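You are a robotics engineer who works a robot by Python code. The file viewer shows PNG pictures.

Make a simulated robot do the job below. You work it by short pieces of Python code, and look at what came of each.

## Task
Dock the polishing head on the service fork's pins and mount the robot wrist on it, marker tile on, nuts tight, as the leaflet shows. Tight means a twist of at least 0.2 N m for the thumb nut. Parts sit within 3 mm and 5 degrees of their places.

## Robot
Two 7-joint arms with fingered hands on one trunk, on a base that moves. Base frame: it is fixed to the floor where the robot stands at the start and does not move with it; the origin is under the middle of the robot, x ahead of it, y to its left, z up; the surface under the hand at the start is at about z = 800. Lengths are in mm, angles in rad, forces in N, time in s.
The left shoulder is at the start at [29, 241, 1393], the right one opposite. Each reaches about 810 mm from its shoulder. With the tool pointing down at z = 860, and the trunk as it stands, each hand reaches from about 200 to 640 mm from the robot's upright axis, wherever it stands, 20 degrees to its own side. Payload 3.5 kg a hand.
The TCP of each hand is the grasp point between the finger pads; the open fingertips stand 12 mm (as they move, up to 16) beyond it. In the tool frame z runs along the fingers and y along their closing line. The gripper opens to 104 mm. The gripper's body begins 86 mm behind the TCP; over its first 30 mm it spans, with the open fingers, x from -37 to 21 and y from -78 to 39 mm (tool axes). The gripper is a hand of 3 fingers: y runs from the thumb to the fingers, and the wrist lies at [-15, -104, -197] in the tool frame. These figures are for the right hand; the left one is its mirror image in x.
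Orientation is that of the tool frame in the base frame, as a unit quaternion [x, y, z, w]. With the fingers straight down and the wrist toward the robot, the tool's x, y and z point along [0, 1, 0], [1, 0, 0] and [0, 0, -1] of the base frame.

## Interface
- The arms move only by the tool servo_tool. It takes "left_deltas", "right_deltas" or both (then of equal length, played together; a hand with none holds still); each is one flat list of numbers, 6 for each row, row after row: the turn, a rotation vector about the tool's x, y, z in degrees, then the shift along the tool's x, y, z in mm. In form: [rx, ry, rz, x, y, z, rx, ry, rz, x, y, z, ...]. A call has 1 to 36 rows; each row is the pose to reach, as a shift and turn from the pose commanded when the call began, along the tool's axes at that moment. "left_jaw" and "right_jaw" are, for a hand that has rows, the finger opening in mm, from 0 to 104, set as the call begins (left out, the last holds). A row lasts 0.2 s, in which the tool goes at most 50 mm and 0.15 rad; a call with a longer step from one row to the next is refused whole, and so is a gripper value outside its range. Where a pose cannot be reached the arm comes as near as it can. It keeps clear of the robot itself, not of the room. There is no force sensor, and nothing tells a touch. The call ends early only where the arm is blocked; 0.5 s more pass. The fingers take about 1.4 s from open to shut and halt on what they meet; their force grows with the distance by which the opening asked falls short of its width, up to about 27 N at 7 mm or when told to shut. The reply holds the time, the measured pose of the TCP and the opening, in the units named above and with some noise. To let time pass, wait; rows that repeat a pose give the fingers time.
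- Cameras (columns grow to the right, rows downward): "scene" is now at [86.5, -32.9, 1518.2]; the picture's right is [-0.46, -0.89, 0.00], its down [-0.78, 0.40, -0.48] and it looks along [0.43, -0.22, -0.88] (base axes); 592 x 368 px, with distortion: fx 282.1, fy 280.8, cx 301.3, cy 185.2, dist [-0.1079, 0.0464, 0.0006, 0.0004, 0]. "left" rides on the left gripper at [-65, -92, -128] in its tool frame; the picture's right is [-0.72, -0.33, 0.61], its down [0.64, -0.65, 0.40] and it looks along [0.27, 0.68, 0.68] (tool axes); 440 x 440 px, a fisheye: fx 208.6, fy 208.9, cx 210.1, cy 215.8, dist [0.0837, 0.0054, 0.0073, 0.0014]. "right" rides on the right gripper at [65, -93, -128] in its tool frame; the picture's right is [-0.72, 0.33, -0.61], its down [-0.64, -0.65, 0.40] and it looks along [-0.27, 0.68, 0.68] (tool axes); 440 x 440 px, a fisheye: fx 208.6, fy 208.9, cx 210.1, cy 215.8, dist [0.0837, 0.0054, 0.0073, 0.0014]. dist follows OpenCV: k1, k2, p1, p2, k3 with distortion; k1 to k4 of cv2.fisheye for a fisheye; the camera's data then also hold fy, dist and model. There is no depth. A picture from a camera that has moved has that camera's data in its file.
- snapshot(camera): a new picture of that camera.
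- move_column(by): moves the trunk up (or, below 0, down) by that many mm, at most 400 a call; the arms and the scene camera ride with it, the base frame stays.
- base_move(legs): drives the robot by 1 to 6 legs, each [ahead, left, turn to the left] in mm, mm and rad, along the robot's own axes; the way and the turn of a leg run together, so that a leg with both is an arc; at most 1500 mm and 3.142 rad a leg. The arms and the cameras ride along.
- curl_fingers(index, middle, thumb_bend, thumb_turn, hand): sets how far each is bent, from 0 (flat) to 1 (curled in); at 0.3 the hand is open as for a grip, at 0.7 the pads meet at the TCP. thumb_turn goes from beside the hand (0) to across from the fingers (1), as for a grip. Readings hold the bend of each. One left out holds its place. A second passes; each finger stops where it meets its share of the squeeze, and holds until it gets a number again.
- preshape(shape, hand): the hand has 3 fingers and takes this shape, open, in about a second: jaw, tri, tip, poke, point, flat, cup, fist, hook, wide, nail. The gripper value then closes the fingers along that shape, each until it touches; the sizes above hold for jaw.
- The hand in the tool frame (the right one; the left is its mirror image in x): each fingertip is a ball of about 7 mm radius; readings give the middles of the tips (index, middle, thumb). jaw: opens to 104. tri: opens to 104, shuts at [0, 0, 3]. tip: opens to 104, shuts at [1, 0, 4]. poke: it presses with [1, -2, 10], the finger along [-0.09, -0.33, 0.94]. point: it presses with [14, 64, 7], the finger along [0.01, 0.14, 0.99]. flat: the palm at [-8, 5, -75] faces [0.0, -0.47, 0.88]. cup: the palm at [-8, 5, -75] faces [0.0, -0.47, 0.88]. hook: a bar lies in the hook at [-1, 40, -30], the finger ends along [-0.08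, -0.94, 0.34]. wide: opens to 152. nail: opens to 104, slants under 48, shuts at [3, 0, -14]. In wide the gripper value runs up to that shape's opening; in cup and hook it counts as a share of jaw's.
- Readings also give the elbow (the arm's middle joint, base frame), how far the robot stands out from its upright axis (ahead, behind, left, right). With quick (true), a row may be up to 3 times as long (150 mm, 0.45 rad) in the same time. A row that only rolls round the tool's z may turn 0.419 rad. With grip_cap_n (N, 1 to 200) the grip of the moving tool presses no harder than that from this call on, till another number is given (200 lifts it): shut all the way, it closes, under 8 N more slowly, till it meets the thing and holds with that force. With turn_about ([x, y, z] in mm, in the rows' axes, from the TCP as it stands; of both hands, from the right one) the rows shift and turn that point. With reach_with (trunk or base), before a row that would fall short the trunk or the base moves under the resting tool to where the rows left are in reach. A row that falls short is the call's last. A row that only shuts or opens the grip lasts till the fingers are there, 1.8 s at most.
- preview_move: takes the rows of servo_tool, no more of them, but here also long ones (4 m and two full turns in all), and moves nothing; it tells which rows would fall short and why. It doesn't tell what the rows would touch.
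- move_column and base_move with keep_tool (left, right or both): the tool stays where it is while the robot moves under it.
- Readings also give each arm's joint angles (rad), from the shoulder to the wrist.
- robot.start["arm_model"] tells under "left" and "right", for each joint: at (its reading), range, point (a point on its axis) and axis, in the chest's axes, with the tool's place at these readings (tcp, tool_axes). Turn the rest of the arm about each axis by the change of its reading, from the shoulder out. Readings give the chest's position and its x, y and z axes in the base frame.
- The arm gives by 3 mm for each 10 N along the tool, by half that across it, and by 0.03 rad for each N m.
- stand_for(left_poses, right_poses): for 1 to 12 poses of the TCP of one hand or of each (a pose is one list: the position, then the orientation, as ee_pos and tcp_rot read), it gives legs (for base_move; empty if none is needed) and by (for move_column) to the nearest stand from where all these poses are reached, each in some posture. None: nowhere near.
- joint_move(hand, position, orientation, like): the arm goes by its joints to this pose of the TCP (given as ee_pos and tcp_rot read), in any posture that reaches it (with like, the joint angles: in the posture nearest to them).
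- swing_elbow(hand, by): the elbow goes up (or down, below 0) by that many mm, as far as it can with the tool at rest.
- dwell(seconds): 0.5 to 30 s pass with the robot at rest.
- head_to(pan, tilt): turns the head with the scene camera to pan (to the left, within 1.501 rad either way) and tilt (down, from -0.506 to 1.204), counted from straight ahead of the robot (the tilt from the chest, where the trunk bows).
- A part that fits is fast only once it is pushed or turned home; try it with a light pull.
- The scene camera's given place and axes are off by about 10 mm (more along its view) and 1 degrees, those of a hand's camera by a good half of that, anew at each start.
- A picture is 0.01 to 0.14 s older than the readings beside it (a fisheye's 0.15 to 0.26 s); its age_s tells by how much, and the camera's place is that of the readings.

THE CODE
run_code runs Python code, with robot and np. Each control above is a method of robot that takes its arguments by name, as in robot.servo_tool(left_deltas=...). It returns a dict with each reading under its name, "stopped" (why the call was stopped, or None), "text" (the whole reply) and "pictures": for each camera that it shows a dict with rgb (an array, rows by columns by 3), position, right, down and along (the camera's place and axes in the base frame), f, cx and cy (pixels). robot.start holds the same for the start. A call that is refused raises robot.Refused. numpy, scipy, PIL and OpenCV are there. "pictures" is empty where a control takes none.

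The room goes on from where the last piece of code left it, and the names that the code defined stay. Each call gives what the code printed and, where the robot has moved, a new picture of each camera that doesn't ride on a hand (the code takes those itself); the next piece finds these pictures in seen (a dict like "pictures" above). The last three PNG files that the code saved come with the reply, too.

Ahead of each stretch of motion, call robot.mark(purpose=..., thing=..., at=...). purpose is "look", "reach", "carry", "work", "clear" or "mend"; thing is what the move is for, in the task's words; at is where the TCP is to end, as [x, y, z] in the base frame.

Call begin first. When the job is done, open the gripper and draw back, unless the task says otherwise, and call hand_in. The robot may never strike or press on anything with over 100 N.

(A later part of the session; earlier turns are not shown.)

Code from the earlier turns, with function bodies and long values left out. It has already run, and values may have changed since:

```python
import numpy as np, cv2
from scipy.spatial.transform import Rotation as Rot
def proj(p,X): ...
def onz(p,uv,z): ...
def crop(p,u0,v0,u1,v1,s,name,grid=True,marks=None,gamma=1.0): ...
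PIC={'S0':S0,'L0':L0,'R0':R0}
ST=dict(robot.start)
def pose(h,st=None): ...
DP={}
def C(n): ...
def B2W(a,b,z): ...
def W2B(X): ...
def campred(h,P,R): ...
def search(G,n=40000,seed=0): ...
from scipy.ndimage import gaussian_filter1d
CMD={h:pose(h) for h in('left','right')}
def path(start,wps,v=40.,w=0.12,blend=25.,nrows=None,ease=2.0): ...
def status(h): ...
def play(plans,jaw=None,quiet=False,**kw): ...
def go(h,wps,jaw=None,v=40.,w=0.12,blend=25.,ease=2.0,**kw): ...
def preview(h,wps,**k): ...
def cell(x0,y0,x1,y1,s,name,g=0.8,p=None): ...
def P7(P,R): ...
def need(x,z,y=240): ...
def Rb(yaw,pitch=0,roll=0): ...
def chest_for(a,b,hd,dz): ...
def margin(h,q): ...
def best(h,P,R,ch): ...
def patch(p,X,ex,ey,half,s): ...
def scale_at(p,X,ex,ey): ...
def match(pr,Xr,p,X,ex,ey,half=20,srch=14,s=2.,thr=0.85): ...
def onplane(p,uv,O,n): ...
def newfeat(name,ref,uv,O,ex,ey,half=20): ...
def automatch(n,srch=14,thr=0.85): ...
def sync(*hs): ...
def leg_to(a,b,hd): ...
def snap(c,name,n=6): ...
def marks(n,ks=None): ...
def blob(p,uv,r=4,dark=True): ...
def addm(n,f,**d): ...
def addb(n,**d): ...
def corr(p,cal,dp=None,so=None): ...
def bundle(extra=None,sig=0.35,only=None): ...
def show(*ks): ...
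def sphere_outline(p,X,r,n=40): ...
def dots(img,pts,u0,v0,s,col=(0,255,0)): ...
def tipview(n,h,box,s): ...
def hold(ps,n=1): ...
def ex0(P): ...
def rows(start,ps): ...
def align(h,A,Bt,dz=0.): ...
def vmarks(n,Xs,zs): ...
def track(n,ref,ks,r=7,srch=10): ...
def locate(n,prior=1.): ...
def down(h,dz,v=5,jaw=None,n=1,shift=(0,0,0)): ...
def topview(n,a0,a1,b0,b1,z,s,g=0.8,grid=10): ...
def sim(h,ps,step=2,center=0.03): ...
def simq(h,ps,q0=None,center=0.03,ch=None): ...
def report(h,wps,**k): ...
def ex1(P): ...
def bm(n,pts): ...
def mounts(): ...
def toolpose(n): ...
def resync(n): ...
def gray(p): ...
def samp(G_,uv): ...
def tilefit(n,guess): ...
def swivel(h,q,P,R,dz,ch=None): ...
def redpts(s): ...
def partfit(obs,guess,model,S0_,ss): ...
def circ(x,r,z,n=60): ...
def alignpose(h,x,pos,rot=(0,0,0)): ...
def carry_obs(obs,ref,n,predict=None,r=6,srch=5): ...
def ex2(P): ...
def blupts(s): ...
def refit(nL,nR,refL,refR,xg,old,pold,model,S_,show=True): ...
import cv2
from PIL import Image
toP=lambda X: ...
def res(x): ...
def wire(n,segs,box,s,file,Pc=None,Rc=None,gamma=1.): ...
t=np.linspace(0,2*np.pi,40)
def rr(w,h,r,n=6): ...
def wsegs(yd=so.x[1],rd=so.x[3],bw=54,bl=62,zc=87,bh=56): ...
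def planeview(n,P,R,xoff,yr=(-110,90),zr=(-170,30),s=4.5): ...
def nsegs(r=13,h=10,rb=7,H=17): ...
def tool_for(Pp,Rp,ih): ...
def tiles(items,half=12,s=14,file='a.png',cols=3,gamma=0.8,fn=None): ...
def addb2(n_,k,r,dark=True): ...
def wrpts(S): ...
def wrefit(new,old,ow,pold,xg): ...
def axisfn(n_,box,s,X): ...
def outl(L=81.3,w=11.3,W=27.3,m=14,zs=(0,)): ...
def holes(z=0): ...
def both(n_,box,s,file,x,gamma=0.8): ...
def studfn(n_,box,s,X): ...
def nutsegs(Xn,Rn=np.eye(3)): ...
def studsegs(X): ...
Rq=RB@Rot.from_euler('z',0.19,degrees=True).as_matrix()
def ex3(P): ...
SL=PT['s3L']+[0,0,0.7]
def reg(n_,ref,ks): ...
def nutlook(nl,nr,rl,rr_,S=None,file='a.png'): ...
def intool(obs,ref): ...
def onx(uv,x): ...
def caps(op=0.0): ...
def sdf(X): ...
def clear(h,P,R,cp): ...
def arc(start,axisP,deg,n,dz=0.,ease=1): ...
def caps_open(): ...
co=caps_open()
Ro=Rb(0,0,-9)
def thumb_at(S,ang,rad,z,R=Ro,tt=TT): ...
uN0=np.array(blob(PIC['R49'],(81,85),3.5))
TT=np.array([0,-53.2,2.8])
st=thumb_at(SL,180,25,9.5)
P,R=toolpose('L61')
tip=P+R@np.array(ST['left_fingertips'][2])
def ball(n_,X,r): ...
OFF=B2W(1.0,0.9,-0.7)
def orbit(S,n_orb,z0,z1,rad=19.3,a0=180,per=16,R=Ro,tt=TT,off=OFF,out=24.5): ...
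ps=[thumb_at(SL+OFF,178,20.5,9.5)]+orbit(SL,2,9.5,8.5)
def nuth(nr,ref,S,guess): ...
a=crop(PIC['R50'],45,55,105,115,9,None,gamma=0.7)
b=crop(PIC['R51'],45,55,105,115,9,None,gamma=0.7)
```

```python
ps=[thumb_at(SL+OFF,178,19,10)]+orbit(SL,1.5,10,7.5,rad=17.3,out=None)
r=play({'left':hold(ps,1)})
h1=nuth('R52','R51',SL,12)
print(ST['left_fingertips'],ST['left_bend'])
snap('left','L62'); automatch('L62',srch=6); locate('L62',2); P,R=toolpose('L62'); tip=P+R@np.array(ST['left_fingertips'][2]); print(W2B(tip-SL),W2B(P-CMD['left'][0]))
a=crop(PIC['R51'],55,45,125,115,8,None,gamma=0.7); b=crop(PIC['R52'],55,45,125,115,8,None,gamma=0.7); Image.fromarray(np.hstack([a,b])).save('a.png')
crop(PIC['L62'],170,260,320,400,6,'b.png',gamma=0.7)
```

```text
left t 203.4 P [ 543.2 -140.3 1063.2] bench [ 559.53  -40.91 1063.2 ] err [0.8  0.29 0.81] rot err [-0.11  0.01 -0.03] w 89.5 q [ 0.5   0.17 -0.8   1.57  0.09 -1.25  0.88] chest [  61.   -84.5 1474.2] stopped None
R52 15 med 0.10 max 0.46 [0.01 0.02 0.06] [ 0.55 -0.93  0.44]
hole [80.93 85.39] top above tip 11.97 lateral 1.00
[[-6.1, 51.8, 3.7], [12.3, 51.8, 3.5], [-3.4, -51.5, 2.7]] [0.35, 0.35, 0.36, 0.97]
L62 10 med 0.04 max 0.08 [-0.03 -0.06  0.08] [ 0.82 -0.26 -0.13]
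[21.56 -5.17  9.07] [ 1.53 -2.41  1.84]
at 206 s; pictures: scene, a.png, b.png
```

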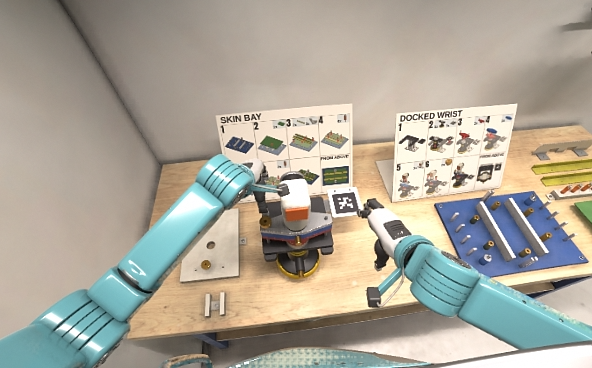

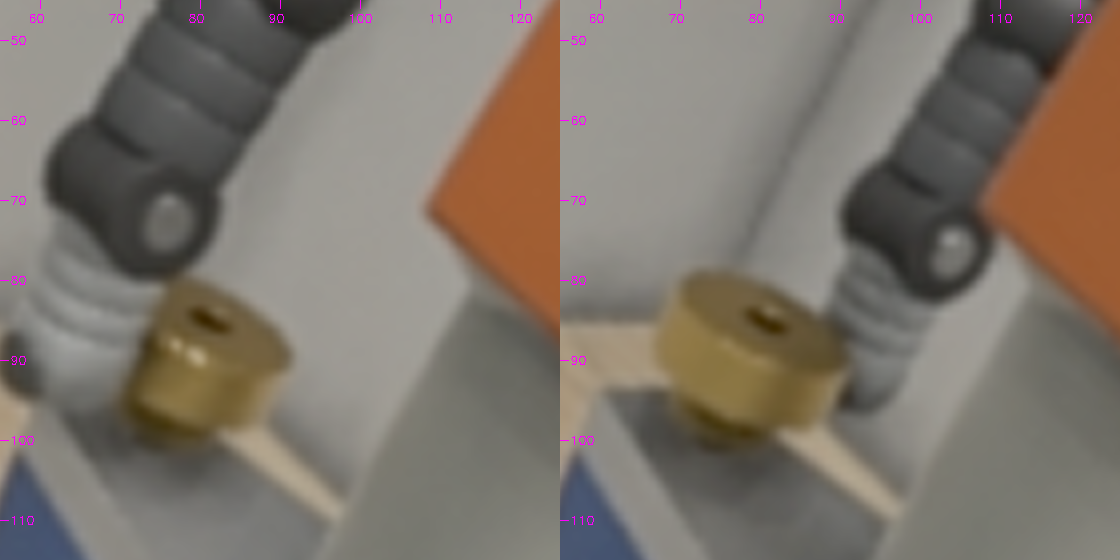

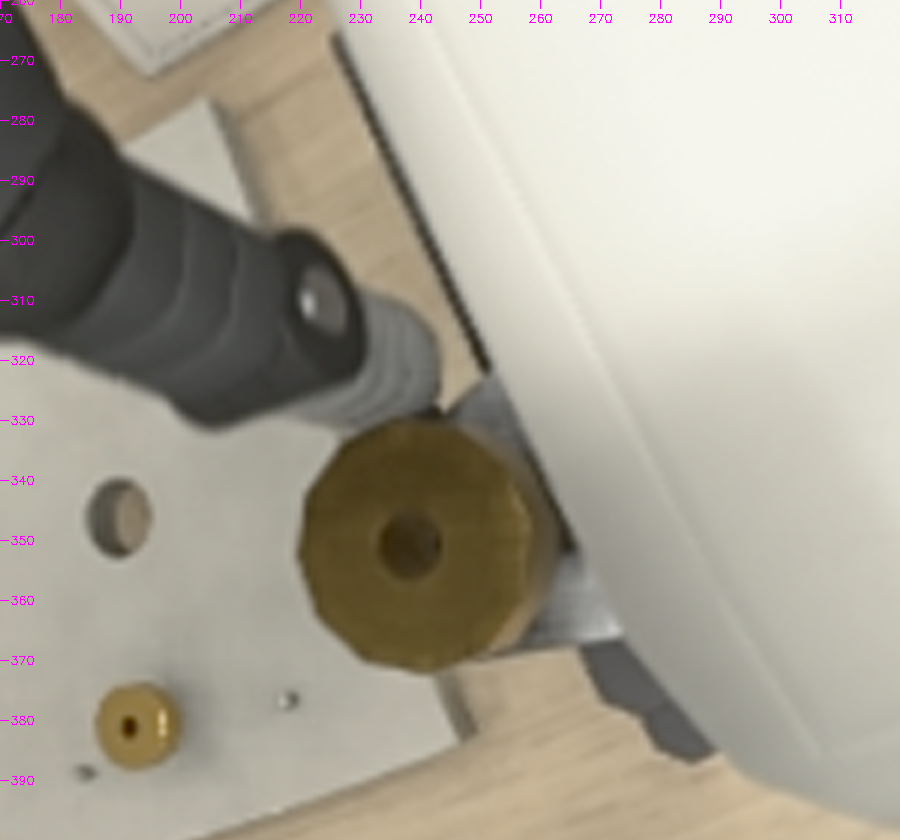

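```python
gcL=np.array([2,-1.8,3.7]); OFFL=B2W(0.3,0.9,-0.6)
def pinch(S,top,yaw,roll=-10,pitch=0,gc=gcL,off=OFFL): R=Rb(yaw,pitch,roll); return (S+off+[0,0,top-5]-R@gc,R)
top=12.8
ps=orbit(SL,0.5,7.5,7.5,rad=18,a0=0,out=23)
ps+=path(ps[-1],[pinch(SL,top,15)],v=12,w=0.1,ease=1)
print([round(clear('left',*p,co)[0]) for p in ps],[W2B(p[0]+p[1]@TT-SL).round() for p in ps[-5:]])
r=play({'left':ps})
ps=arc(CMD['left'],SL+OFFL,25,4)
print([round(clear('left',*p,caps(7))[0]) for p in ps],simq('left',ps,center=0)[-1].round(2))
r=play({'left':hold(ps,1)},{'left':40})
h2=nuth('R53','R52',SL,12)
snap('left','L63')
crop(PIC['R53'],20,0,180,140,6,'a.png',gamma=0.7); crop(PIC['L63'],0,0,440,440,2,'b.png',gamma=0.7)
```

```text
[28, 21, 17, 16, 17, 21, 27, 34, 33, 30, 27, 26] [array([-22.,   1.,   7.]), array([-27.,  -2.,   7.]), array([-36.,  -7.,   8.]), array([-45., -12.,   8.]), array([-49., -14.,   8.])]
left t 210.7 P [ 473.4 -129.  1065.1] bench [ 488.84  -42.28 1065.1 ] err [-0.77  0.46  1.08] rot err [-0.15  0.15 -0.16] w 92.1 q [ 0.3   0.14 -0.83  1.81 -0.2  -1.48  1.16] chest [  59.2  -85.3 1474.1] stopped None
[23, 17, 11, 8] [   0.29   -0.05   -0.81    1.68   -0.47   -1.69    1.46    0.    195.88  131.19 1190.93]
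left t 212.3 P [ 474.6 -128.9 1065.5] bench [ 490.    -41.96 1065.5 ] err [ 0.11 -0.35  1.48] rot err [-0.15 -0.01 -0.25] w 41.6 q [ 0.3  -0.04 -0.82  1.68 -0.46 -1.7   1.47] chest [  59.3  -85.1 1473.9] stopped None
R53 15 med 0.11 max 0.44 [0.01 0.01 0.05] [ 0.59 -0.85  0.31]
hole [79.59 81.54] top above tip 15.41 lateral -2.83
at 215 s; pictures: scene, a.png, b.png
```

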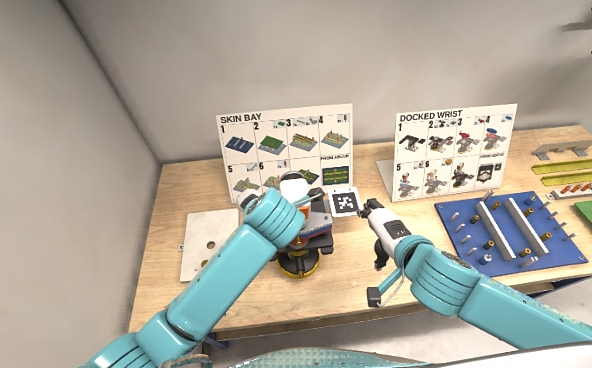

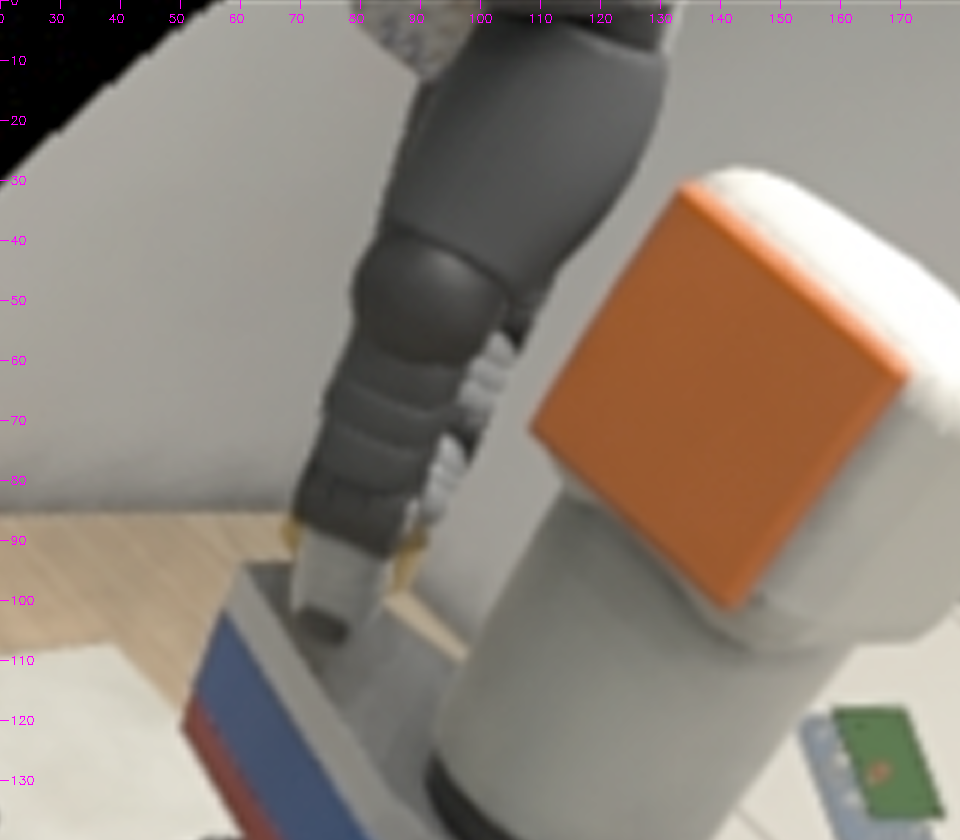

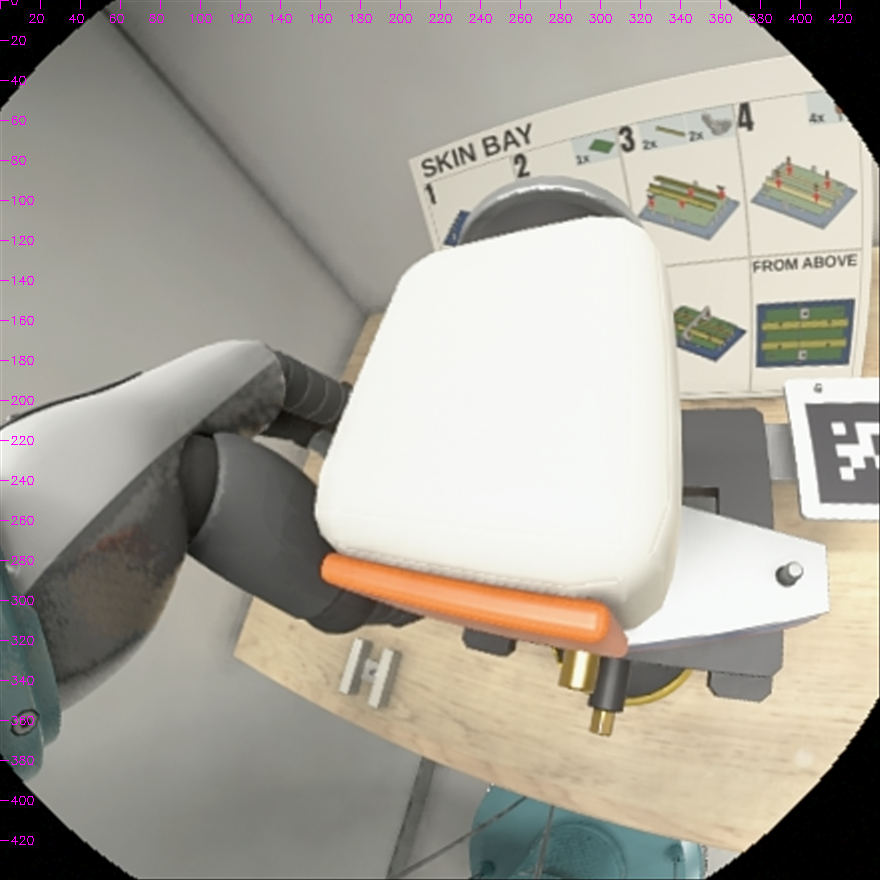

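```python
def stroke(h,S,deg,press=2.,jaw=15,n=11,off=None,**kw):
    off=OFFL if off is None else off
    P,R=CMD[h]; ps=[(P,R),(P,R),(P+[0,0,-press],R)]; ps+=arc(ps[-1],S+off,deg,n)
    return play({h:hold(ps,1)},{h:jaw},**kw)
r=stroke('left',SL,-78,press=2.5)
h3=nuth('R54','R53',SL,12); print(ST['left_fingertips'])
snap('left','L64')
a=crop(PIC['R54'],45,55,125,115,8,None,gamma=0.7); b=crop(PIC['L64'],170,230,250,290,8,None,gamma=0.7); Image.fromarray(np.hstack([a,b])).save('a.png')
crop(PIC['L64'],60,60,360,340,3,'b.png',gamma=0.7)
```

```text
left t 220.5 P [ 472.2 -129.7 1063.6] bench [ 487.78  -43.18 1063.6 ] err [-0.27  0.81  2.08] rot err [0.15 0.01 0.29] w 23.5 q [ 0.57  0.45 -0.98  1.73  0.66 -1.02  0.37] chest [  58.2  -84.6 1474.1] stopped None
R54 15 med 0.10 max 0.32 [ 0.13  0.01 -0.1 ] [ 0.57 -0.86  0.08]
hole [81.36 86.13] top above tip 11.49 lateral 1.00
[[-5.2, 16.2, 3.3], [11.1, 17.0, 2.1], [-0.9, -18.9, 1.7]]
at 223 s; pictures: scene, a.png, b.png
```

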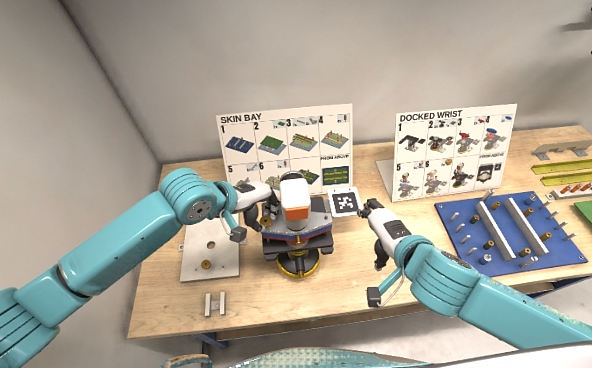

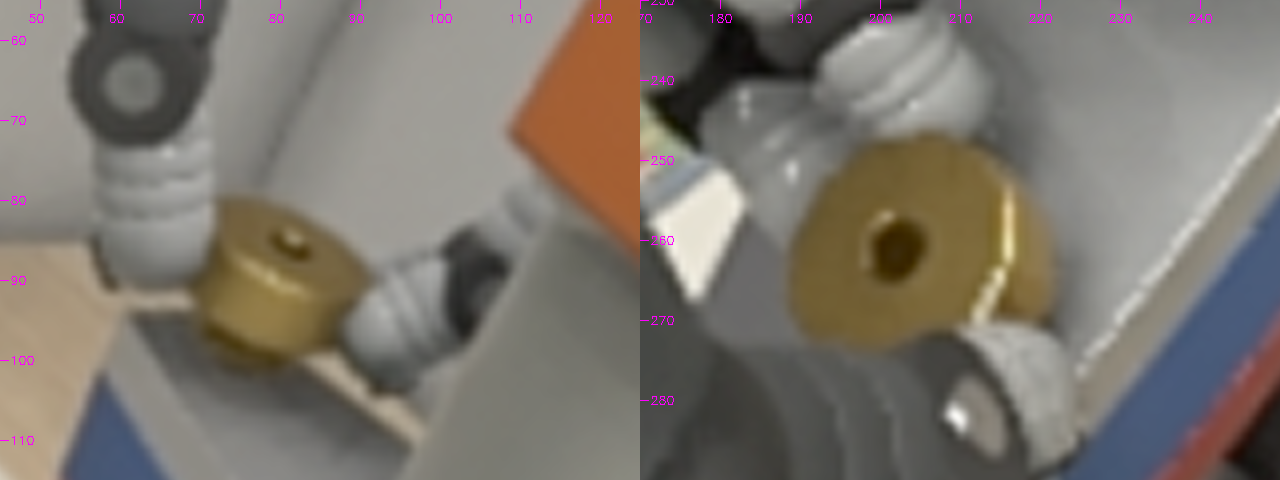

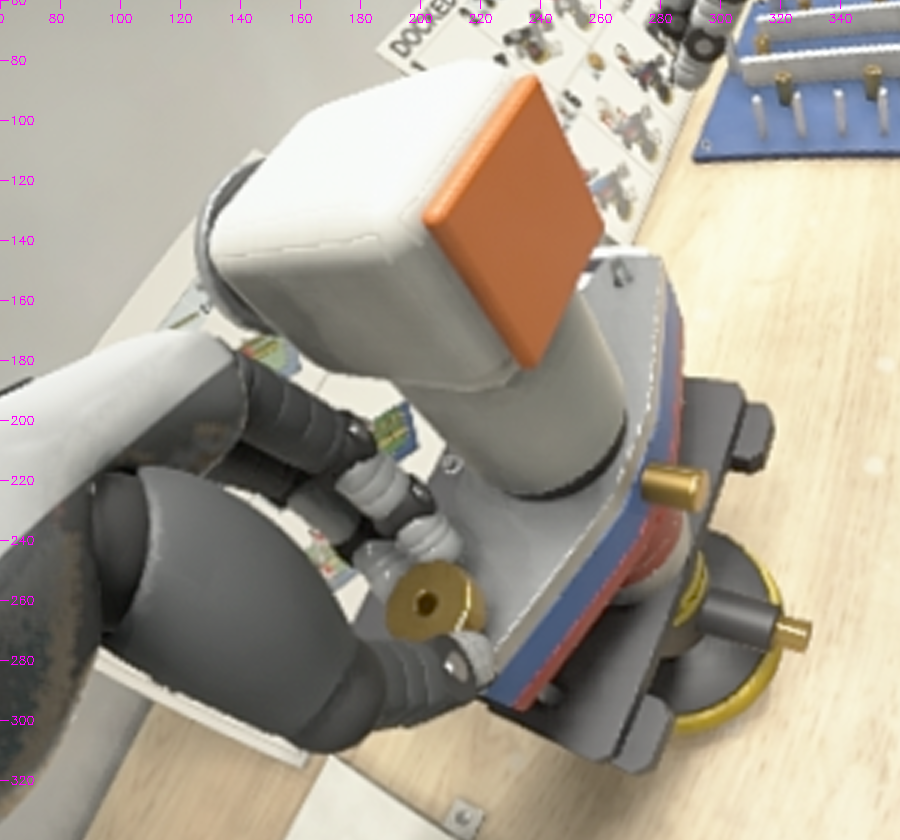

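```python
from scipy.ndimage import map_coordinates
def shift(ref,n_,uv,r=8,srch=4):
    A=PIC[ref]['rgb'].astype(np.float32); B_=PIC[n_]['rgb'].astype(np.float32)
    T_=cv2.getRectSubPix(A,(2*r+1,2*r+1),tuple(map(float,uv))); I=cv2.getRectSubPix(B_,(2*(r+srch)+1,)*2,tuple(map(float,uv)))
    T_=cv2.resize(T_,None,fx=8,fy=8,interpolation=cv2.INTER_CUBIC); I=cv2.resize(I,None,fx=8,fy=8,interpolation=cv2.INTER_CUBIC)
    _,mx,_,(x,y)=cv2.minMaxLoc(cv2.matchTemplate(I,T_,cv2.TM_CCOEFF_NORMED)); return np.array([x,y])/8-srch
def edgeh(n_,ref='R49',S=None,refuv=(55,112),lat=(-2,0,2,4,6)):
    S=SL if S is None else S
    c=C(ref); sh=shift(ref,n_,refuv); im=PIC[n_]['rgb'].astype(float); br=(im[...,0]-im[...,2])/im.sum(2)
    v=S-c['position']; v[2]=0; v/=np.linalg.norm(v); e1=np.cross(v,[0,0,1]); zs=np.arange(2,20,.1); out=[]
    for l in lat:
        X=S+e1*l+v*np.sqrt(12.7**2-l*l); uv=proj(c,X+np.outer(zs,[0,0,1]))+sh
        p=map_coordinates(br,[uv[:,1],uv[:,0]],order=1); lo=p[-15:].mean(); k=np.where(p>lo+0.5*(p.max()-lo)*0.8)[0]
        k0=k[-1]; hi=p[max(k0-28,0):max(k0-18,1)].mean(); k=np.where(p>(lo+hi)/2)[0]; out.append(zs[k[-1]])
    return np.mean(out),np.round(out,1),sh
for n_ in['R47','R48','R49','R50','R51','R52','R54']: print(n_,edgeh(n_))
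```

```text
code146:10: RuntimeWarning: invalid value encountered in divide
  c=C(ref); sh=shift(ref,n_,refuv); im=PIC[n_]['rgb'].astype(float); br=(im[...,0]-im[...,2])/im.sum(2)
R47 (np.float64(11.36000000000001), array([12. ,  9.2, 11.2, 12.1, 12.3]), array([0.12, 0.  ]))
R48 (np.float64(11.060000000000008), array([11.9,  9.4,  9.4, 12.2, 12.4]), array([-0.12, -0.12]))
R49 (np.float64(11.080000000000009), array([12.2,  9.2,  9.5, 12.3, 12.2]), array([0., 0.]))
R50 (np.float64(11.14000000000001), array([12.3,  9.2,  9.6, 12.3, 12.3]), array([0., 0.]))
R51 (np.float64(11.020000000000008), array([12.2,  9.1,  9.3, 12.2, 12.3]), array([0., 0.]))
R52 (np.float64(11.240000000000009), array([12.2, 10.8,  9. , 12. , 12.2]), array([-0.25,  0.  ]))
R54 (np.float64(11.940000000000008), array([11.9, 12.3, 11.7, 11.8, 12. ]), array([0.25, 0.38]))
at 223 s; pictures: none, as the robot has not moved
```

```python
def edgeh(n_,ref='R49',S=None,refuv=(55,112),lat=(-5,-3.5,4.5,6,7.5)):
    S=SL if S is None else S
    c=C(ref); sh=shift(ref,n_,refuv); im=PIC[n_]['rgb'].astype(float); br=(im[...,0]-im[...,2])/(im.sum(2)+1e-6)
    v=S-c['position']; v[2]=0; v/=np.linalg.norm(v); e1=np.cross(v,[0,0,1]); zs=np.arange(2,18,.05); out=[]
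    for l in lat:
        X=S+e1*l+v*np.sqrt(12.7**2-l*l); uv=proj(c,X+np.outer(zs,[0,0,1]))+sh
        p=map_coordinates(br,[uv[:,1],uv[:,0]],order=1); lo=p[-20:].mean(); k0=np.where(p>lo+0.05)[0][-1]
        hi=p[max(k0-60,0):max(k0-40,1)].mean(); out.append(zs[np.where(p>(lo+hi)/2)[0][-1]])
    return round(float(np.median(out)),2),np.round(out,1),sh
for n_ in['R47','R49','R50','R51','R52','R54']: print(n_,edgeh(n_))
def back(h,S,top,yaw,roll,off=None,gc=None,n=7,jaw=38):
    off=OFFL if off is None else off; gc=gcL if gc is None else gc
    P,R=CMD[h]; tg=pinch(S,top,yaw,roll,0,gc,off); c0=P+R@gc; c1=tg[0]+tg[1]@gc
    ps=path((c0,R),[(c1,tg[1])],nrows=n,ease=1); ps=[(P,R)]+[(c-R_@gc,R_) for c,R_ in ps]
    return ps
top=12.4
ps=back('left',SL,top,45,-14); o=simq('left',ps,center=0); print(o[-1].round(2),[round(clear('left',*p,caps(6))[0]) for p in ps])
ps2=arc(ps[-1],SL+OFFL,-90,7); o=simq('left',ps2,q0=o[-1,:7],center=0); print(o[-1].round(2),[round(clear('left',*p,caps(6))[0]) for p in ps2], W2B(np.array(ST['left_elbow'])))
```

```text
R47 (12.4, array([12.4, 12.3, 12.3, 12.4, 12.8]), array([0.12, 0.  ]))
R49 (12.45, array([12.5, 12.4, 12.4, 12.4, 12.5]), array([0., 0.]))
R50 (12.45, array([12.2, 12.4, 12.5, 12.4, 12.5]), array([0., 0.]))
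R51 (12.45, array([12.5, 12.4, 12.4, 12.4, 12.5]), array([0., 0.]))
R52 (12.4, array([12.5, 12.4, 12.2, 12.3, 12.8]), array([-0.25,  0.  ]))
R54 (12.1, array([12.1, 12.1, 12. , 12.1, 12.2]), array([0.25, 0.38]))
[   0.28   -0.04   -0.82    1.69   -0.49   -1.68    1.59    0.    191.55  134.16 1189.44] [8, 12, 20, 29, 30, 21, 12, 8]
[   0.64    0.47   -1.01    1.64    0.91   -0.96    0.16    0.01  270.34  281.46 1256.41] [13, 24, 33, 27, 18, 10, 6] [ 258.39  275.03 1246.3 ]
at 223 s; pictures: none, as the robot has not moved
```

```python
KR=54
def cycle(top,meas=True,deg=90,y0=45,roll=-14):
    global KR
    r=play({'left':back('left',SL,top,y0,roll)},{'left':38},quiet=True,quick=True)
    if r['stopped']: return None
    P,R=CMD['left']; ps=[(P,R),(P+[0,0,-0.7],R),(P+[0,0,-1.8],R)]; ps+=arc(ps[-1],SL+OFFL,-deg,7,dz=-0.25)
    r=play({'left':ps},{'left':15},quick=True)
    if r['stopped']: return None
    KR+=1; snap('right','R%d'%KR); e=edgeh('R%d'%KR); print(KR,e,ST['left_fingertips']); return e[0]
for i in range(3):
    e=cycle(top)
    if e is None: break
    top=e+0.3
Image.fromarray(np.hstack([crop(PIC[n_],50,60,110,115,8,None,gamma=0.7) for n_ in('R54','R%d'%KR)])).save('a.png')
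```

```text
left t 230.9 P [ 471.5 -131.2 1061.1] bench [ 487.36  -44.78 1061.1 ] err [-0.93 -0.84 -0.55] rot err [ 0.4  -0.04 -0.17] w 22.1 q [ 0.65  0.48 -1.04  1.64  0.92 -0.94  0.18] chest [  59.2  -85.8 1473.9] stopped None
55 (11.85, array([11.9, 11.8, 11.8, 11.9, 11.8]), array([0.12, 0.25])) [[-5.7, 15.3, 3.0], [10.5, 16.1, 2.5], [-1.3, -19.3, 3.7]]
left t 238.3 P [ 471.  -131.4 1062.3] bench [ 486.9   -45.07 1062.3 ] err [-1.43 -1.04  0.9 ] rot err [0.15 0.13 0.21] w 22.7 q [ 0.66  0.48 -1.05  1.64  0.92 -0.94  0.19] chest [  58.5  -85.5 1475.2] stopped None
56 (11.55, array([11.6, 11.5, 11.5, 11.4, 11.5]), array([0.62, 0.38])) [[-5.9, 15.3, 2.9], [11.4, 17.0, 3.1], [-2.2, -18.0, 3.1]]
left t 245.4 P [ 469.4 -130.  1062.6] bench [ 485.08  -43.98 1062.6 ] err [-3.03  0.36  1.5 ] rot err [ 0.49 -0.25  0.06] w 22.3 q [ 0.68  0.49 -1.07  1.65  0.92 -0.92  0.2 ] chest [  58.9  -85.8 1473.5] stopped None
57 (11.45, array([11.5, 11.5, 11.3, 11.3, 11.4]), array([0.62, 0.38])) [[-5.5, 15.8, 2.8], [11.5, 17.1, 3.5], [-0.9, -17.8, 2.5]]
at 246 s; pictures: scene, a.png
```

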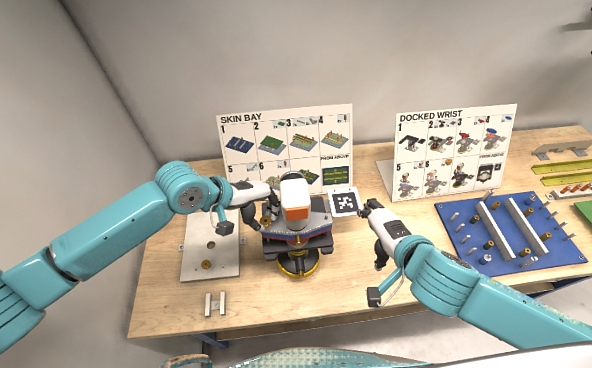

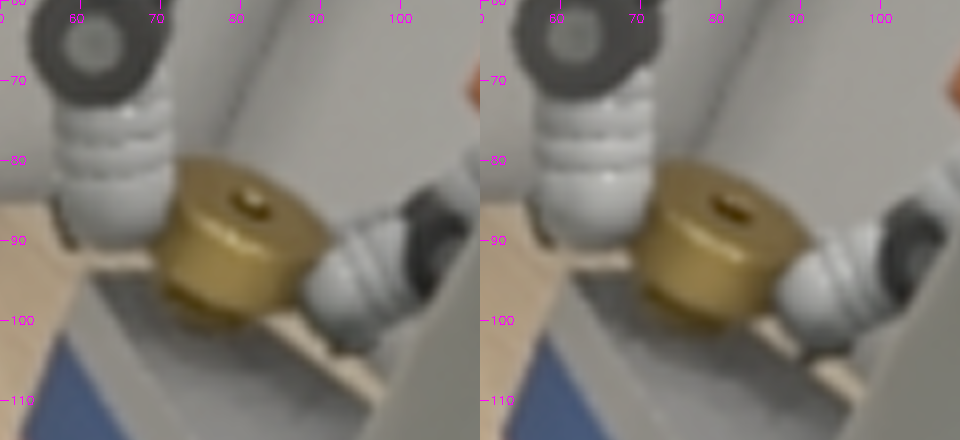

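```python
def cycle(top,deg=90,y0=45,roll=-14,press=1.0):
    global KR
    r=play({'left':back('left',SL,top,y0,roll)},{'left':38},quiet=True,quick=True)
    if r['stopped']: return None
    P,R=CMD['left']; ps=[(P,R),(P+[0,0,-press/2],R),(P+[0,0,-press],R)]; ps+=arc(ps[-1],SL+OFFL,-deg,7,dz=-0.25)
    r=play({'left':ps},{'left':15},quick=True,quiet=True)
    if r['stopped']: return None
    KR+=1; snap('right','R%d'%KR); e=edgeh('R%d'%KR); P2,R2=pose('left')
    print(KR,e[0],e[2],'err',W2B(P2-CMD['left'][0]).round(1),np.degrees(Rot.from_matrix(R2@CMD['left'][1].T).as_rotvec()).round(1),ST['left_fingertips'],'elbow',W2B(np.array(ST['left_elbow'])).round(),ST['time_s']); return e[0]
top=11.7
for i in range(8):
    e=cycle(top)
    if e is None or W2B(np.array(ST['left_elbow']))[1]>310: break
    top=min(top-0.1,e+0.5)
Image.fromarray(np.hstack([crop(PIC[n_],50,60,110,115,8,None,gamma=0.7) for n_ in('R57','R%d'%KR)])).save('a.png')
```

```text
58 11.25 [0.5  0.38] err [-2.4 -0.4 -0.5] [ 0.1  0.2 -0. ] [[-5.5, 15.8, 3.0], [10.4, 16.4, 3.0], [-0.8, -18.8, 3.3]] elbow [ 282.  292. 1268.] 254.3
59 10.85 [0.38 0.12] err [-1.7 -1.2  0.6] [-0.  -0.2  0.1] [[-6.8, 15.5, 2.9], [11.6, 15.2, 3.1], [0.2, -19.3, 3.1]] elbow [ 274.  288. 1265.] 261.3
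60 10.75 [0.5  0.38] err [-1.5  0.4  0.3] [0.1 0.1 0.1] [[-6.6, 16.4, 3.1], [11.1, 17.5, 3.4], [-2.3, -18.0, 3.2]] elbow [ 284.  289. 1272.] 268.5
61 10.7 [0.25 0.25] err [ 0.3 -1.3  1.6] [ 0.1 -0.2  0.2] [[-6.2, 15.3, 3.8], [10.1, 15.0, 3.1], [0.2, -19.0, 3.0]] elbow [ 287.  290. 1271.] 275.9
62 10.35 [0.62 0.5 ] err [-0.7 -0.5  0.4] [0.2 0.2 0.1] [[-5.9, 15.2, 3.0], [11.2, 17.4, 2.6], [-1.3, -18.6, 2.4]] elbow [ 286.  291. 1274.] 282.8
63 10.1 [0.38 0.25] err [ 0.  -0.7  1.4] [-0.3 -0.2 -0.1] [[-5.9, 15.7, 3.0], [10.9, 14.6, 2.6], [0.3, -20.0, 2.1]] elbow [ 286.  292. 1276.] 290.0
64 9.8 [0.62 0.38] err [-0.6 -0.1  0.6] [0.3 0.1 0.2] [[-5.3, 15.9, 2.9], [10.8, 17.1, 3.9], [-0.7, -18.4, 3.3]] elbow [ 290.  297. 1282.] 297.2
65 9.7 [0.38 0.25] err [-1.3 -0.8 -0.6] [ 0.2 -0.1  0.1] [[-5.7, 16.7, 2.7], [11.2, 17.1, 2.7], [-1.0, -19.4, 1.8]] elbow [ 293.  297. 1286.] 304.3
at 305 s; pictures: scene, a.png
```

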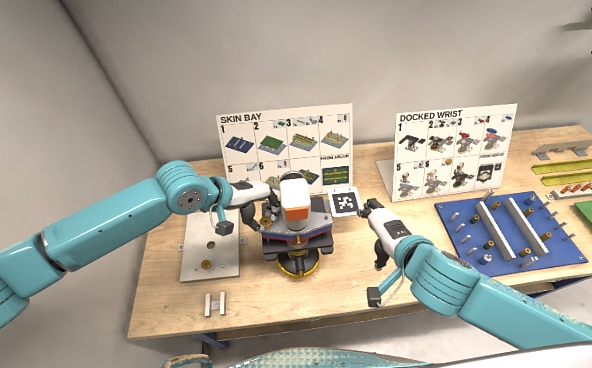

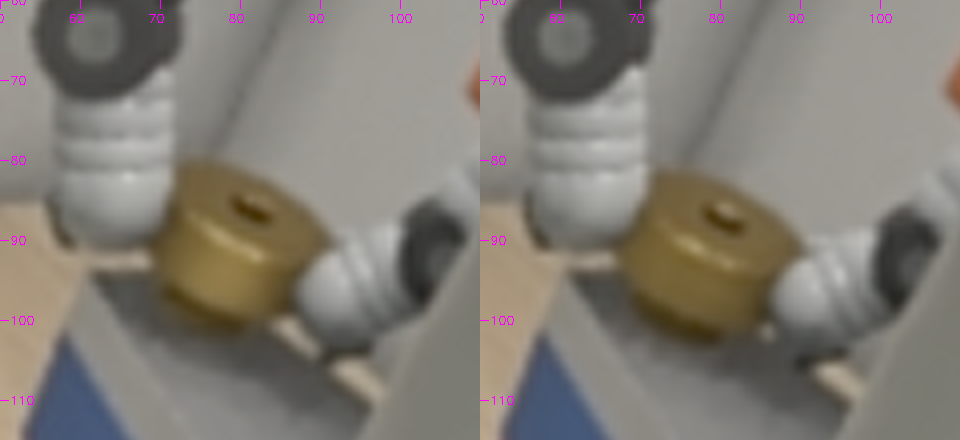

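```python
for i in range(6):
    e=cycle(max(top,9.3))
    if e is None or W2B(np.array(ST['left_elbow']))[1]>315 or ST['left_fingertips'][2][0]<-3.5: break
    top=min(top-0.1,e+0.6)
a=np.hstack([crop(PIC[n_],50,60,110,115,8,None,gamma=0.7) for n_ in('R65','R%d'%KR)])
snap('left','L65'); b=crop(PIC['L65'],170,230,250,285,8,None,gamma=0.7)
Image.fromarray(np.hstack([a,b])).save('a.png')
```

```text
66 9.35 [0.38 0.25] err [-0.9  0.4  0.3] [ 0.2 -0.2  0.3] [[-5.6, 16.3, 3.1], [11.2, 17.6, 3.1], [-1.2, -19.5, 2.8]] elbow [ 290.  298. 1280.] 313.2
67 9.2 [0.62 0.38] err [-1.  -0.5  0.3] [ 0.2  0.  -0. ] [[-5.8, 16.8, 3.6], [11.0, 17.0, 3.0], [-1.2, -17.1, 3.6]] elbow [ 295.  295. 1288.] 320.4
68 9.0 [0.25 0.25] err [-1.4 -0.5  0.8] [0.  0.1 0.1] [[-7.4, 15.5, 3.9], [11.0, 16.1, 3.2], [-0.8, -19.6, 2.9]] elbow [ 298.  299. 1292.] 327.6
69 9.15 [0.25 0.5 ] err [-0.9  0.9 -0.3] [ 0.1 -0.1  0.3] [[-5.7, 16.6, 3.5], [11.4, 16.5, 2.9], [-1.6, -17.7, 1.6]] elbow [ 298.  299. 1292.] 334.8
70 9.0 [0.38 0.62] err [-2.2  0.8 -0.7] [0.3 0.1 0.1] [[-6.5, 12.9, 2.8], [11.0, 14.2, 3.7], [-2.4, -15.2, 2.0]] elbow [ 302.  303. 1296.] 341.7
71 8.85 [0.25 0.38] err [-3.2 -2.3  0.9] [-0.1  0.1  0.2] [[-6.6, 11.5, 2.6], [11.8, 14.8, 3.5], [-5.3, -11.9, 1.2]] elbow [ 303.  300. 1300.] 349.1
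at 351 s; pictures: scene, a.png
```

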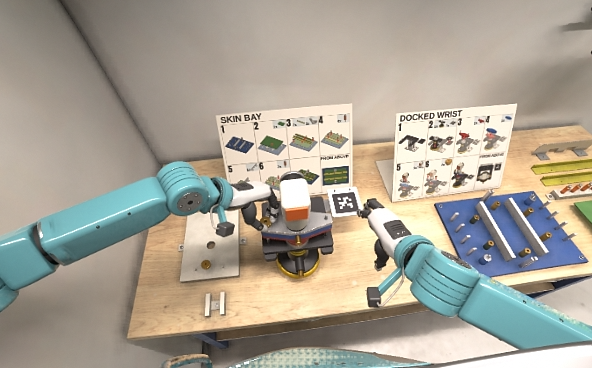

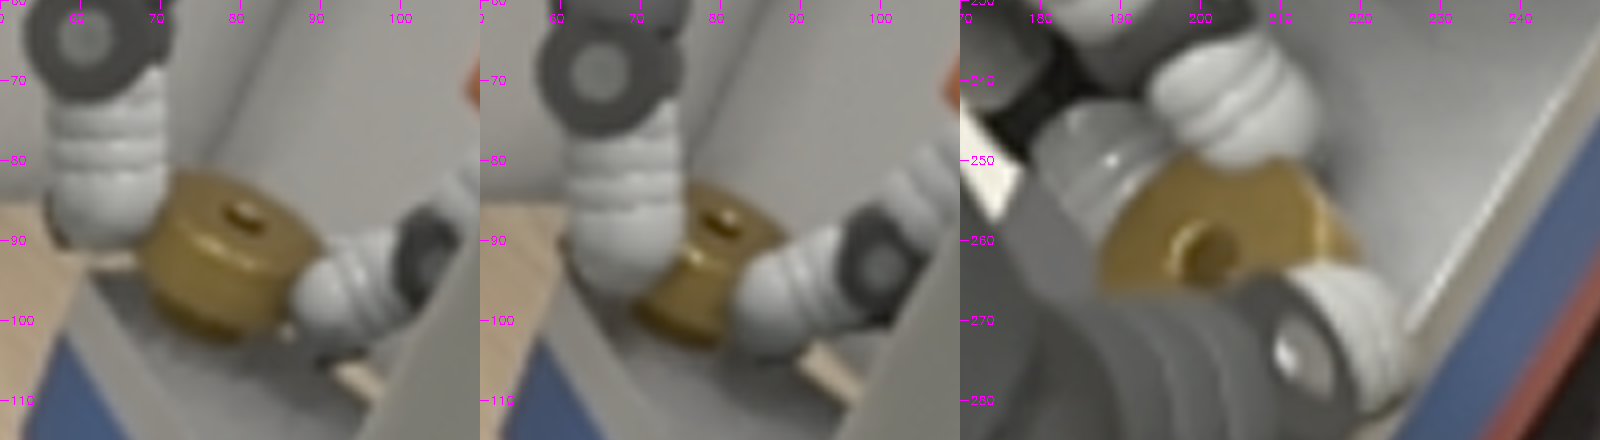

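```python
automatch('R71',srch=6); track('R71','R54',['s3R'],r=5,srch=4); locate('R71',2)
print(automatch('L65',srch=6),automatch('L64',srch=6)); locate('L65',2); locate('L64',2)
P,R=toolpose('L65')
for f_ in ST['left_fingertips']: print(W2B(P+R@np.array(f_)-SL))
print('cmd gc',W2B(CMD['left'][0]+CMD['left'][1]@gcL-SL),'cam gc',W2B(P+R@gcL-SL),'read',W2B(pose('left')[0]+pose('left')[1]@gcL-SL))
ims=[]
for n_ in('R65','R68','R69','R70'):
    if n_ not in DP: automatch(n_,srch=6); track(n_,'R54',['s3R'],r=5,srch=4); locate(n_,2)
    ims.append(crop(PIC[n_],55,70,103,112,10,None,gamma=0.6))
Image.fromarray(np.vstack([np.hstack(ims[:2]),np.hstack(ims[2:])])).save('a.png')
wire('R69',nutsegs(SL+[0,0,9.0])+[SL+np.c_[7.3*np.cos(t),7.3*np.sin(t),0*t-9.0]]+[np.array(g)@Rq.T+B2W(487.6,-110.8,SL[2]-9) for g in outl(zs=(0,-9.4))],(50,70,105,115),16,'b.png',np.zeros(3),np.eye(3),gamma=0.6);
```

```text
R71 15 med 0.10 max 0.29 [ 0.12  0.01 -0.11] [ 0.57 -0.73  0.07]
13 18
L65 13 med 0.13 max 0.36 [-0.05 -0.09  0.02] [0.01 1.82 0.33]
L64 18 med 0.11 max 0.26 [-0.05  0.05  0.09] [-0.25  0.9   0.71]
[  1.55 -16.19   6.91]
[16.3  -6.    1.56]
[-13.94   1.42   7.95]
cmd gc [0.3  0.9  2.55] cam gc [-2.21 -1.09  3.75] read [-2.87 -1.45  3.4 ]
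R65 15 med 0.10 max 0.41 [ 0.15  0.04 -0.1 ] [ 0.68 -0.89  0.29]
R68 15 med 0.10 max 0.39 [ 0.14  0.03 -0.11] [ 0.68 -0.89  0.26]
R69 15 med 0.10 max 0.36 [ 0.14  0.03 -0.1 ] [ 0.69 -0.91  0.26]
R70 15 med 0.10 max 0.39 [ 0.14  0.03 -0.1 ] [ 0.64 -0.91  0.27]
at 351 s; pictures: a.png, b.png
```

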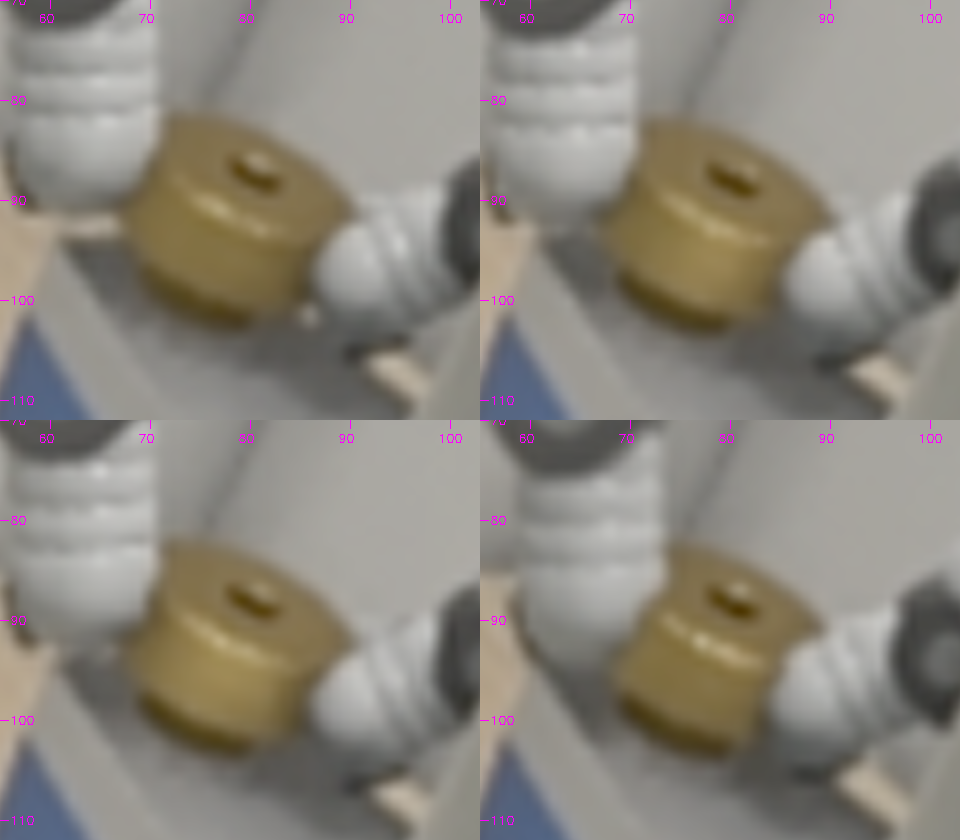

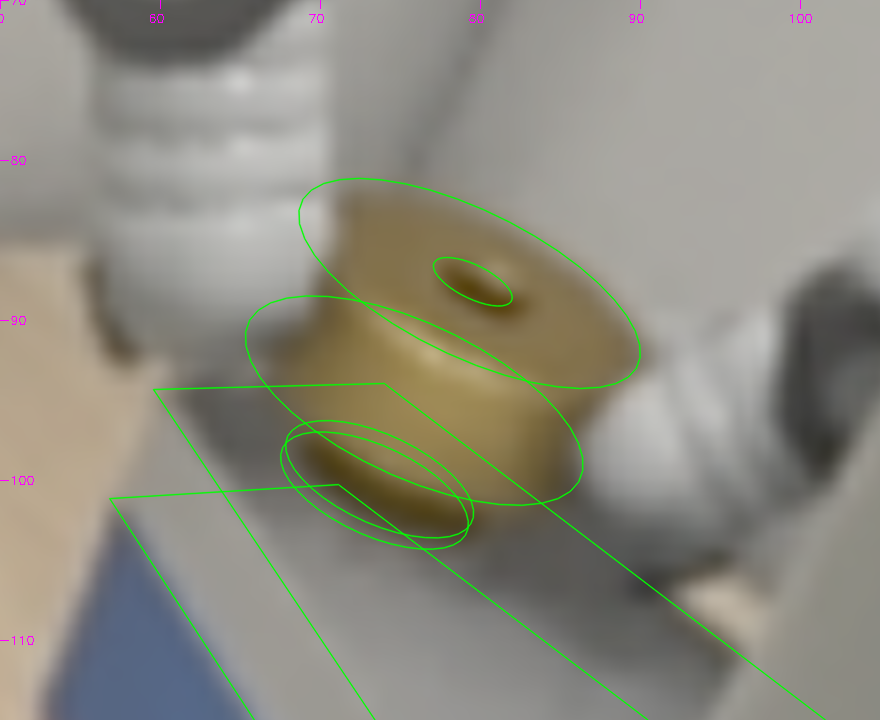

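```python
P,R=CMD['left']; gcT=np.array([0.8,-1.5,3.5])
ps=back('left',SL,8.6,4,0,gc=gcT,n=7); ps=[ps[0]]+ps
print([round(clear('left',*p,caps(6))[0]) for p in ps])
r=play({'left':hold(ps,2)},{'left':40},quick=True)
snap('left','L66'); KR+=1; snap('right','R%d'%KR); print(edgeh('R%d'%KR),ST['left_fingertips'])
print(automatch('L66',srch=6)); track('L66','L58',['s3R','nut1'],r=5,srch=4); locate('L66',2)
P,R=toolpose('L66')
for f_ in ST['left_fingertips']: print(W2B(P+R@np.array(f_)-SL))
u=blob(PIC['L66'],tuple(proj(C('L66'),SL+[0,0,9])),5); print(u,proj(C('L66'),SL+[0,0,9]),'nut in tool',R.T@(onz(C('L66'),u,SL[2]+9)-P))
a=crop(PIC['R%d'%KR],50,70,105,115,12,None,gamma=0.6); b=crop(PIC['L66'],175,235,240,295,9,None,gamma=0.6)
Image.fromarray(np.hstack([a,b])).save('a.png')
```

```text
[7, 7, 9, 11, 14, 17, 19, 20, 17]
left t 356.2 P [ 473.  -128.7 1059.1] bench [ 488.39  -42.05 1059.1 ] err [-0.67  0.55 -0.22] rot err [ 0.07 -0.25  0.3 ] w 39.6 q [ 0.67  0.29 -1.26  1.76  0.09 -1.53  1.32] chest [  59.9  -85.6 1473.7] stopped None
(9.7, array([ 8.9,  8.8,  9.7,  9.8, 10.1]), array([0.12, 0.12])) [[-6.1, 26.7, 3.8], [10.5, 27.4, 3.9], [0.0, -27.9, 3.5]]
4
L66 6 med 0.08 max 0.10 [-0.03  0.01  0.01] [ 1.78 -0.79  0.28]
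[29.24 -4.08  3.43]
[28.71 12.52  3.32]
[-25.66  -2.07   3.54]
(np.float64(204.05834548864348), np.float64(261.1667013961242)) [203.64 261.42] nut in tool [-0.29 -2.2  -1.87]
at 358 s; pictures: scene, a.png
```

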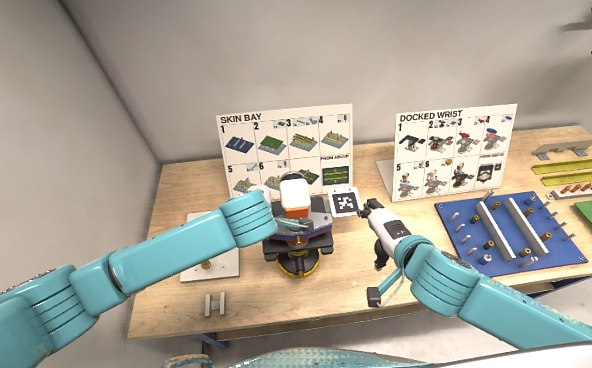

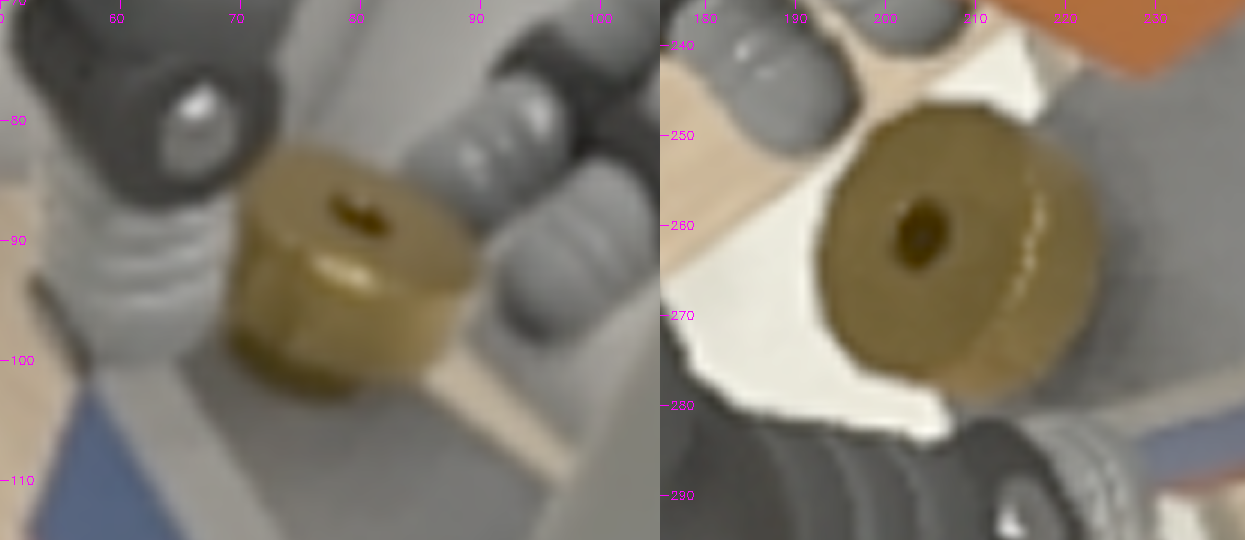

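```python
def phase(n_,S,top,a0,a1,file=None,r0=12.6):
    c=C(n_); u=blob(PIC[n_],tuple(proj(c,S+[0,0,top])),5); X0=onz(c,u,S[2]+top)
    im=PIC[n_]['rgb'].astype(float); g=im[...,2]
    an=np.radians(np.arange(a0,a1,1.5)); rs=np.arange(r0-2.5,r0+2.5,.05); E=[]
    for a in an:
        uv=proj(c,X0+np.outer(rs,B2W(np.cos(a),np.sin(a),0))); p=map_coordinates(g,[uv[:,1],uv[:,0]],order=3)
        d=np.gradient(gaussian_filter1d(p,4)); k=d.argmax(); w=np.clip(d-0.5*d[k],0,None); E.append(((w*rs).sum()/w.sum(),p[-10:].mean()-p[:10].mean()))
    E=np.array(E); ok=E[:,1]>25; a=an[ok]
    A=np.c_[np.ones(len(a)),np.cos(a),np.sin(a),np.cos(12*a),np.sin(12*a)]; x=np.linalg.lstsq(A,E[ok,0],rcond=None)[0]
    ph=np.degrees(np.arctan2(x[4],x[3]))/12%30; print(n_,'corner at %.1f deg, amp %.2f, rms %.2f, n %d, r %.1f'%(ph,np.hypot(x[3],x[4]),(A@x-E[ok,0]).std(),ok.sum(),E[ok,0].mean())); return ph
phase('L66',SL,9,10,160); phase('L66',SL,9,40,150)
def twist(h,S,deg,n=6,off=None,jaw=0):
    off=OFFL if off is None else off
    r=play({h:[CMD[h]]},{h:jaw},grip_cap_n=200); print(ST[h+'_fingertips'])
    return play({h:hold(arc(CMD[h],S+off,deg,n),1)})
r=twist('left',SL,-26)
print(ST['left_fingertips'])
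snap('left','L67'); KR+=1; snap('right','R%d'%KR); print(edgeh('R%d'%KR))
print(automatch('L67',srch=6)); track('L67','L59',['s3R','nut1'],r=5,srch=4); locate('L67',2)
P,R=toolpose('L67'); print(W2B(P-CMD['left'][0]),np.degrees(Rot.from_matrix(R@CMD['left'][1].T).as_rotvec()))
for f_ in ST['left_fingertips']: print(W2B(P+R@np.array(f_)-SL))
phase('L67',SL,9,20,130)
a=crop(PIC['R%d'%KR],50,70,105,115,12,None,gamma=0.6); b=crop(PIC['L67'],175,235,240,295,9,None,gamma=0.6)
Image.fromarray(np.hstack([a,b])).save('a.png')
```

```text
L66 corner at 7.7 deg, amp 0.18, rms 0.15, n 100, r 13.0
L66 corner at 6.3 deg, amp 0.13, rms 0.09, n 74, r 13.0
left t 361.5 P [ 472.6 -128.1 1058.8] bench [ 487.89  -41.53 1058.8 ] err [-1.07  1.15 -0.52] rot err [ 0.07 -0.25  0.14] w 21.2 q [ 0.67  0.29 -1.26  1.76  0.09 -1.53  1.32] chest [  59.9  -85.3 1473.7] stopped None
[[-6.0, 15.7, 2.5], [10.9, 12.9, 2.8], [0.5, -18.6, 2.0]]
left t 363.2 P [ 474.4 -129.  1059.4] bench [ 489.82  -42.1  1059.4 ] err [1.29 0.76 0.08] rot err [ 0.11 -0.2   0.45] w 16.1 q [ 0.75  0.44 -1.32  1.81  0.29 -1.2   0.98] chest [  59.3  -84.8 1474.5] stopped None
[[-4.3, 15.9, 4.3], [11.4, 11.1, 3.0], [-2.9, -19.5, 3.5]]
(9.05, array([8.9, 8.9, 9. , 9.1, 9.1]), array([0.12, 0.38]))
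14
L67 15 med 0.09 max 0.37 [-0.07 -0.12  0.07] [-0.45 -0.12 -0.45]
[-0.46  0.64 -0.21] [ 0.04 -0.45  0.52]
[14.19 -9.58  2.07]
[15.46  6.78  3.42]
[-18.25   4.68   2.66]
L67 corner at 23.3 deg, amp 0.46, rms 0.24, n 37, r 13.2
at 365 s; pictures: scene, a.png
```

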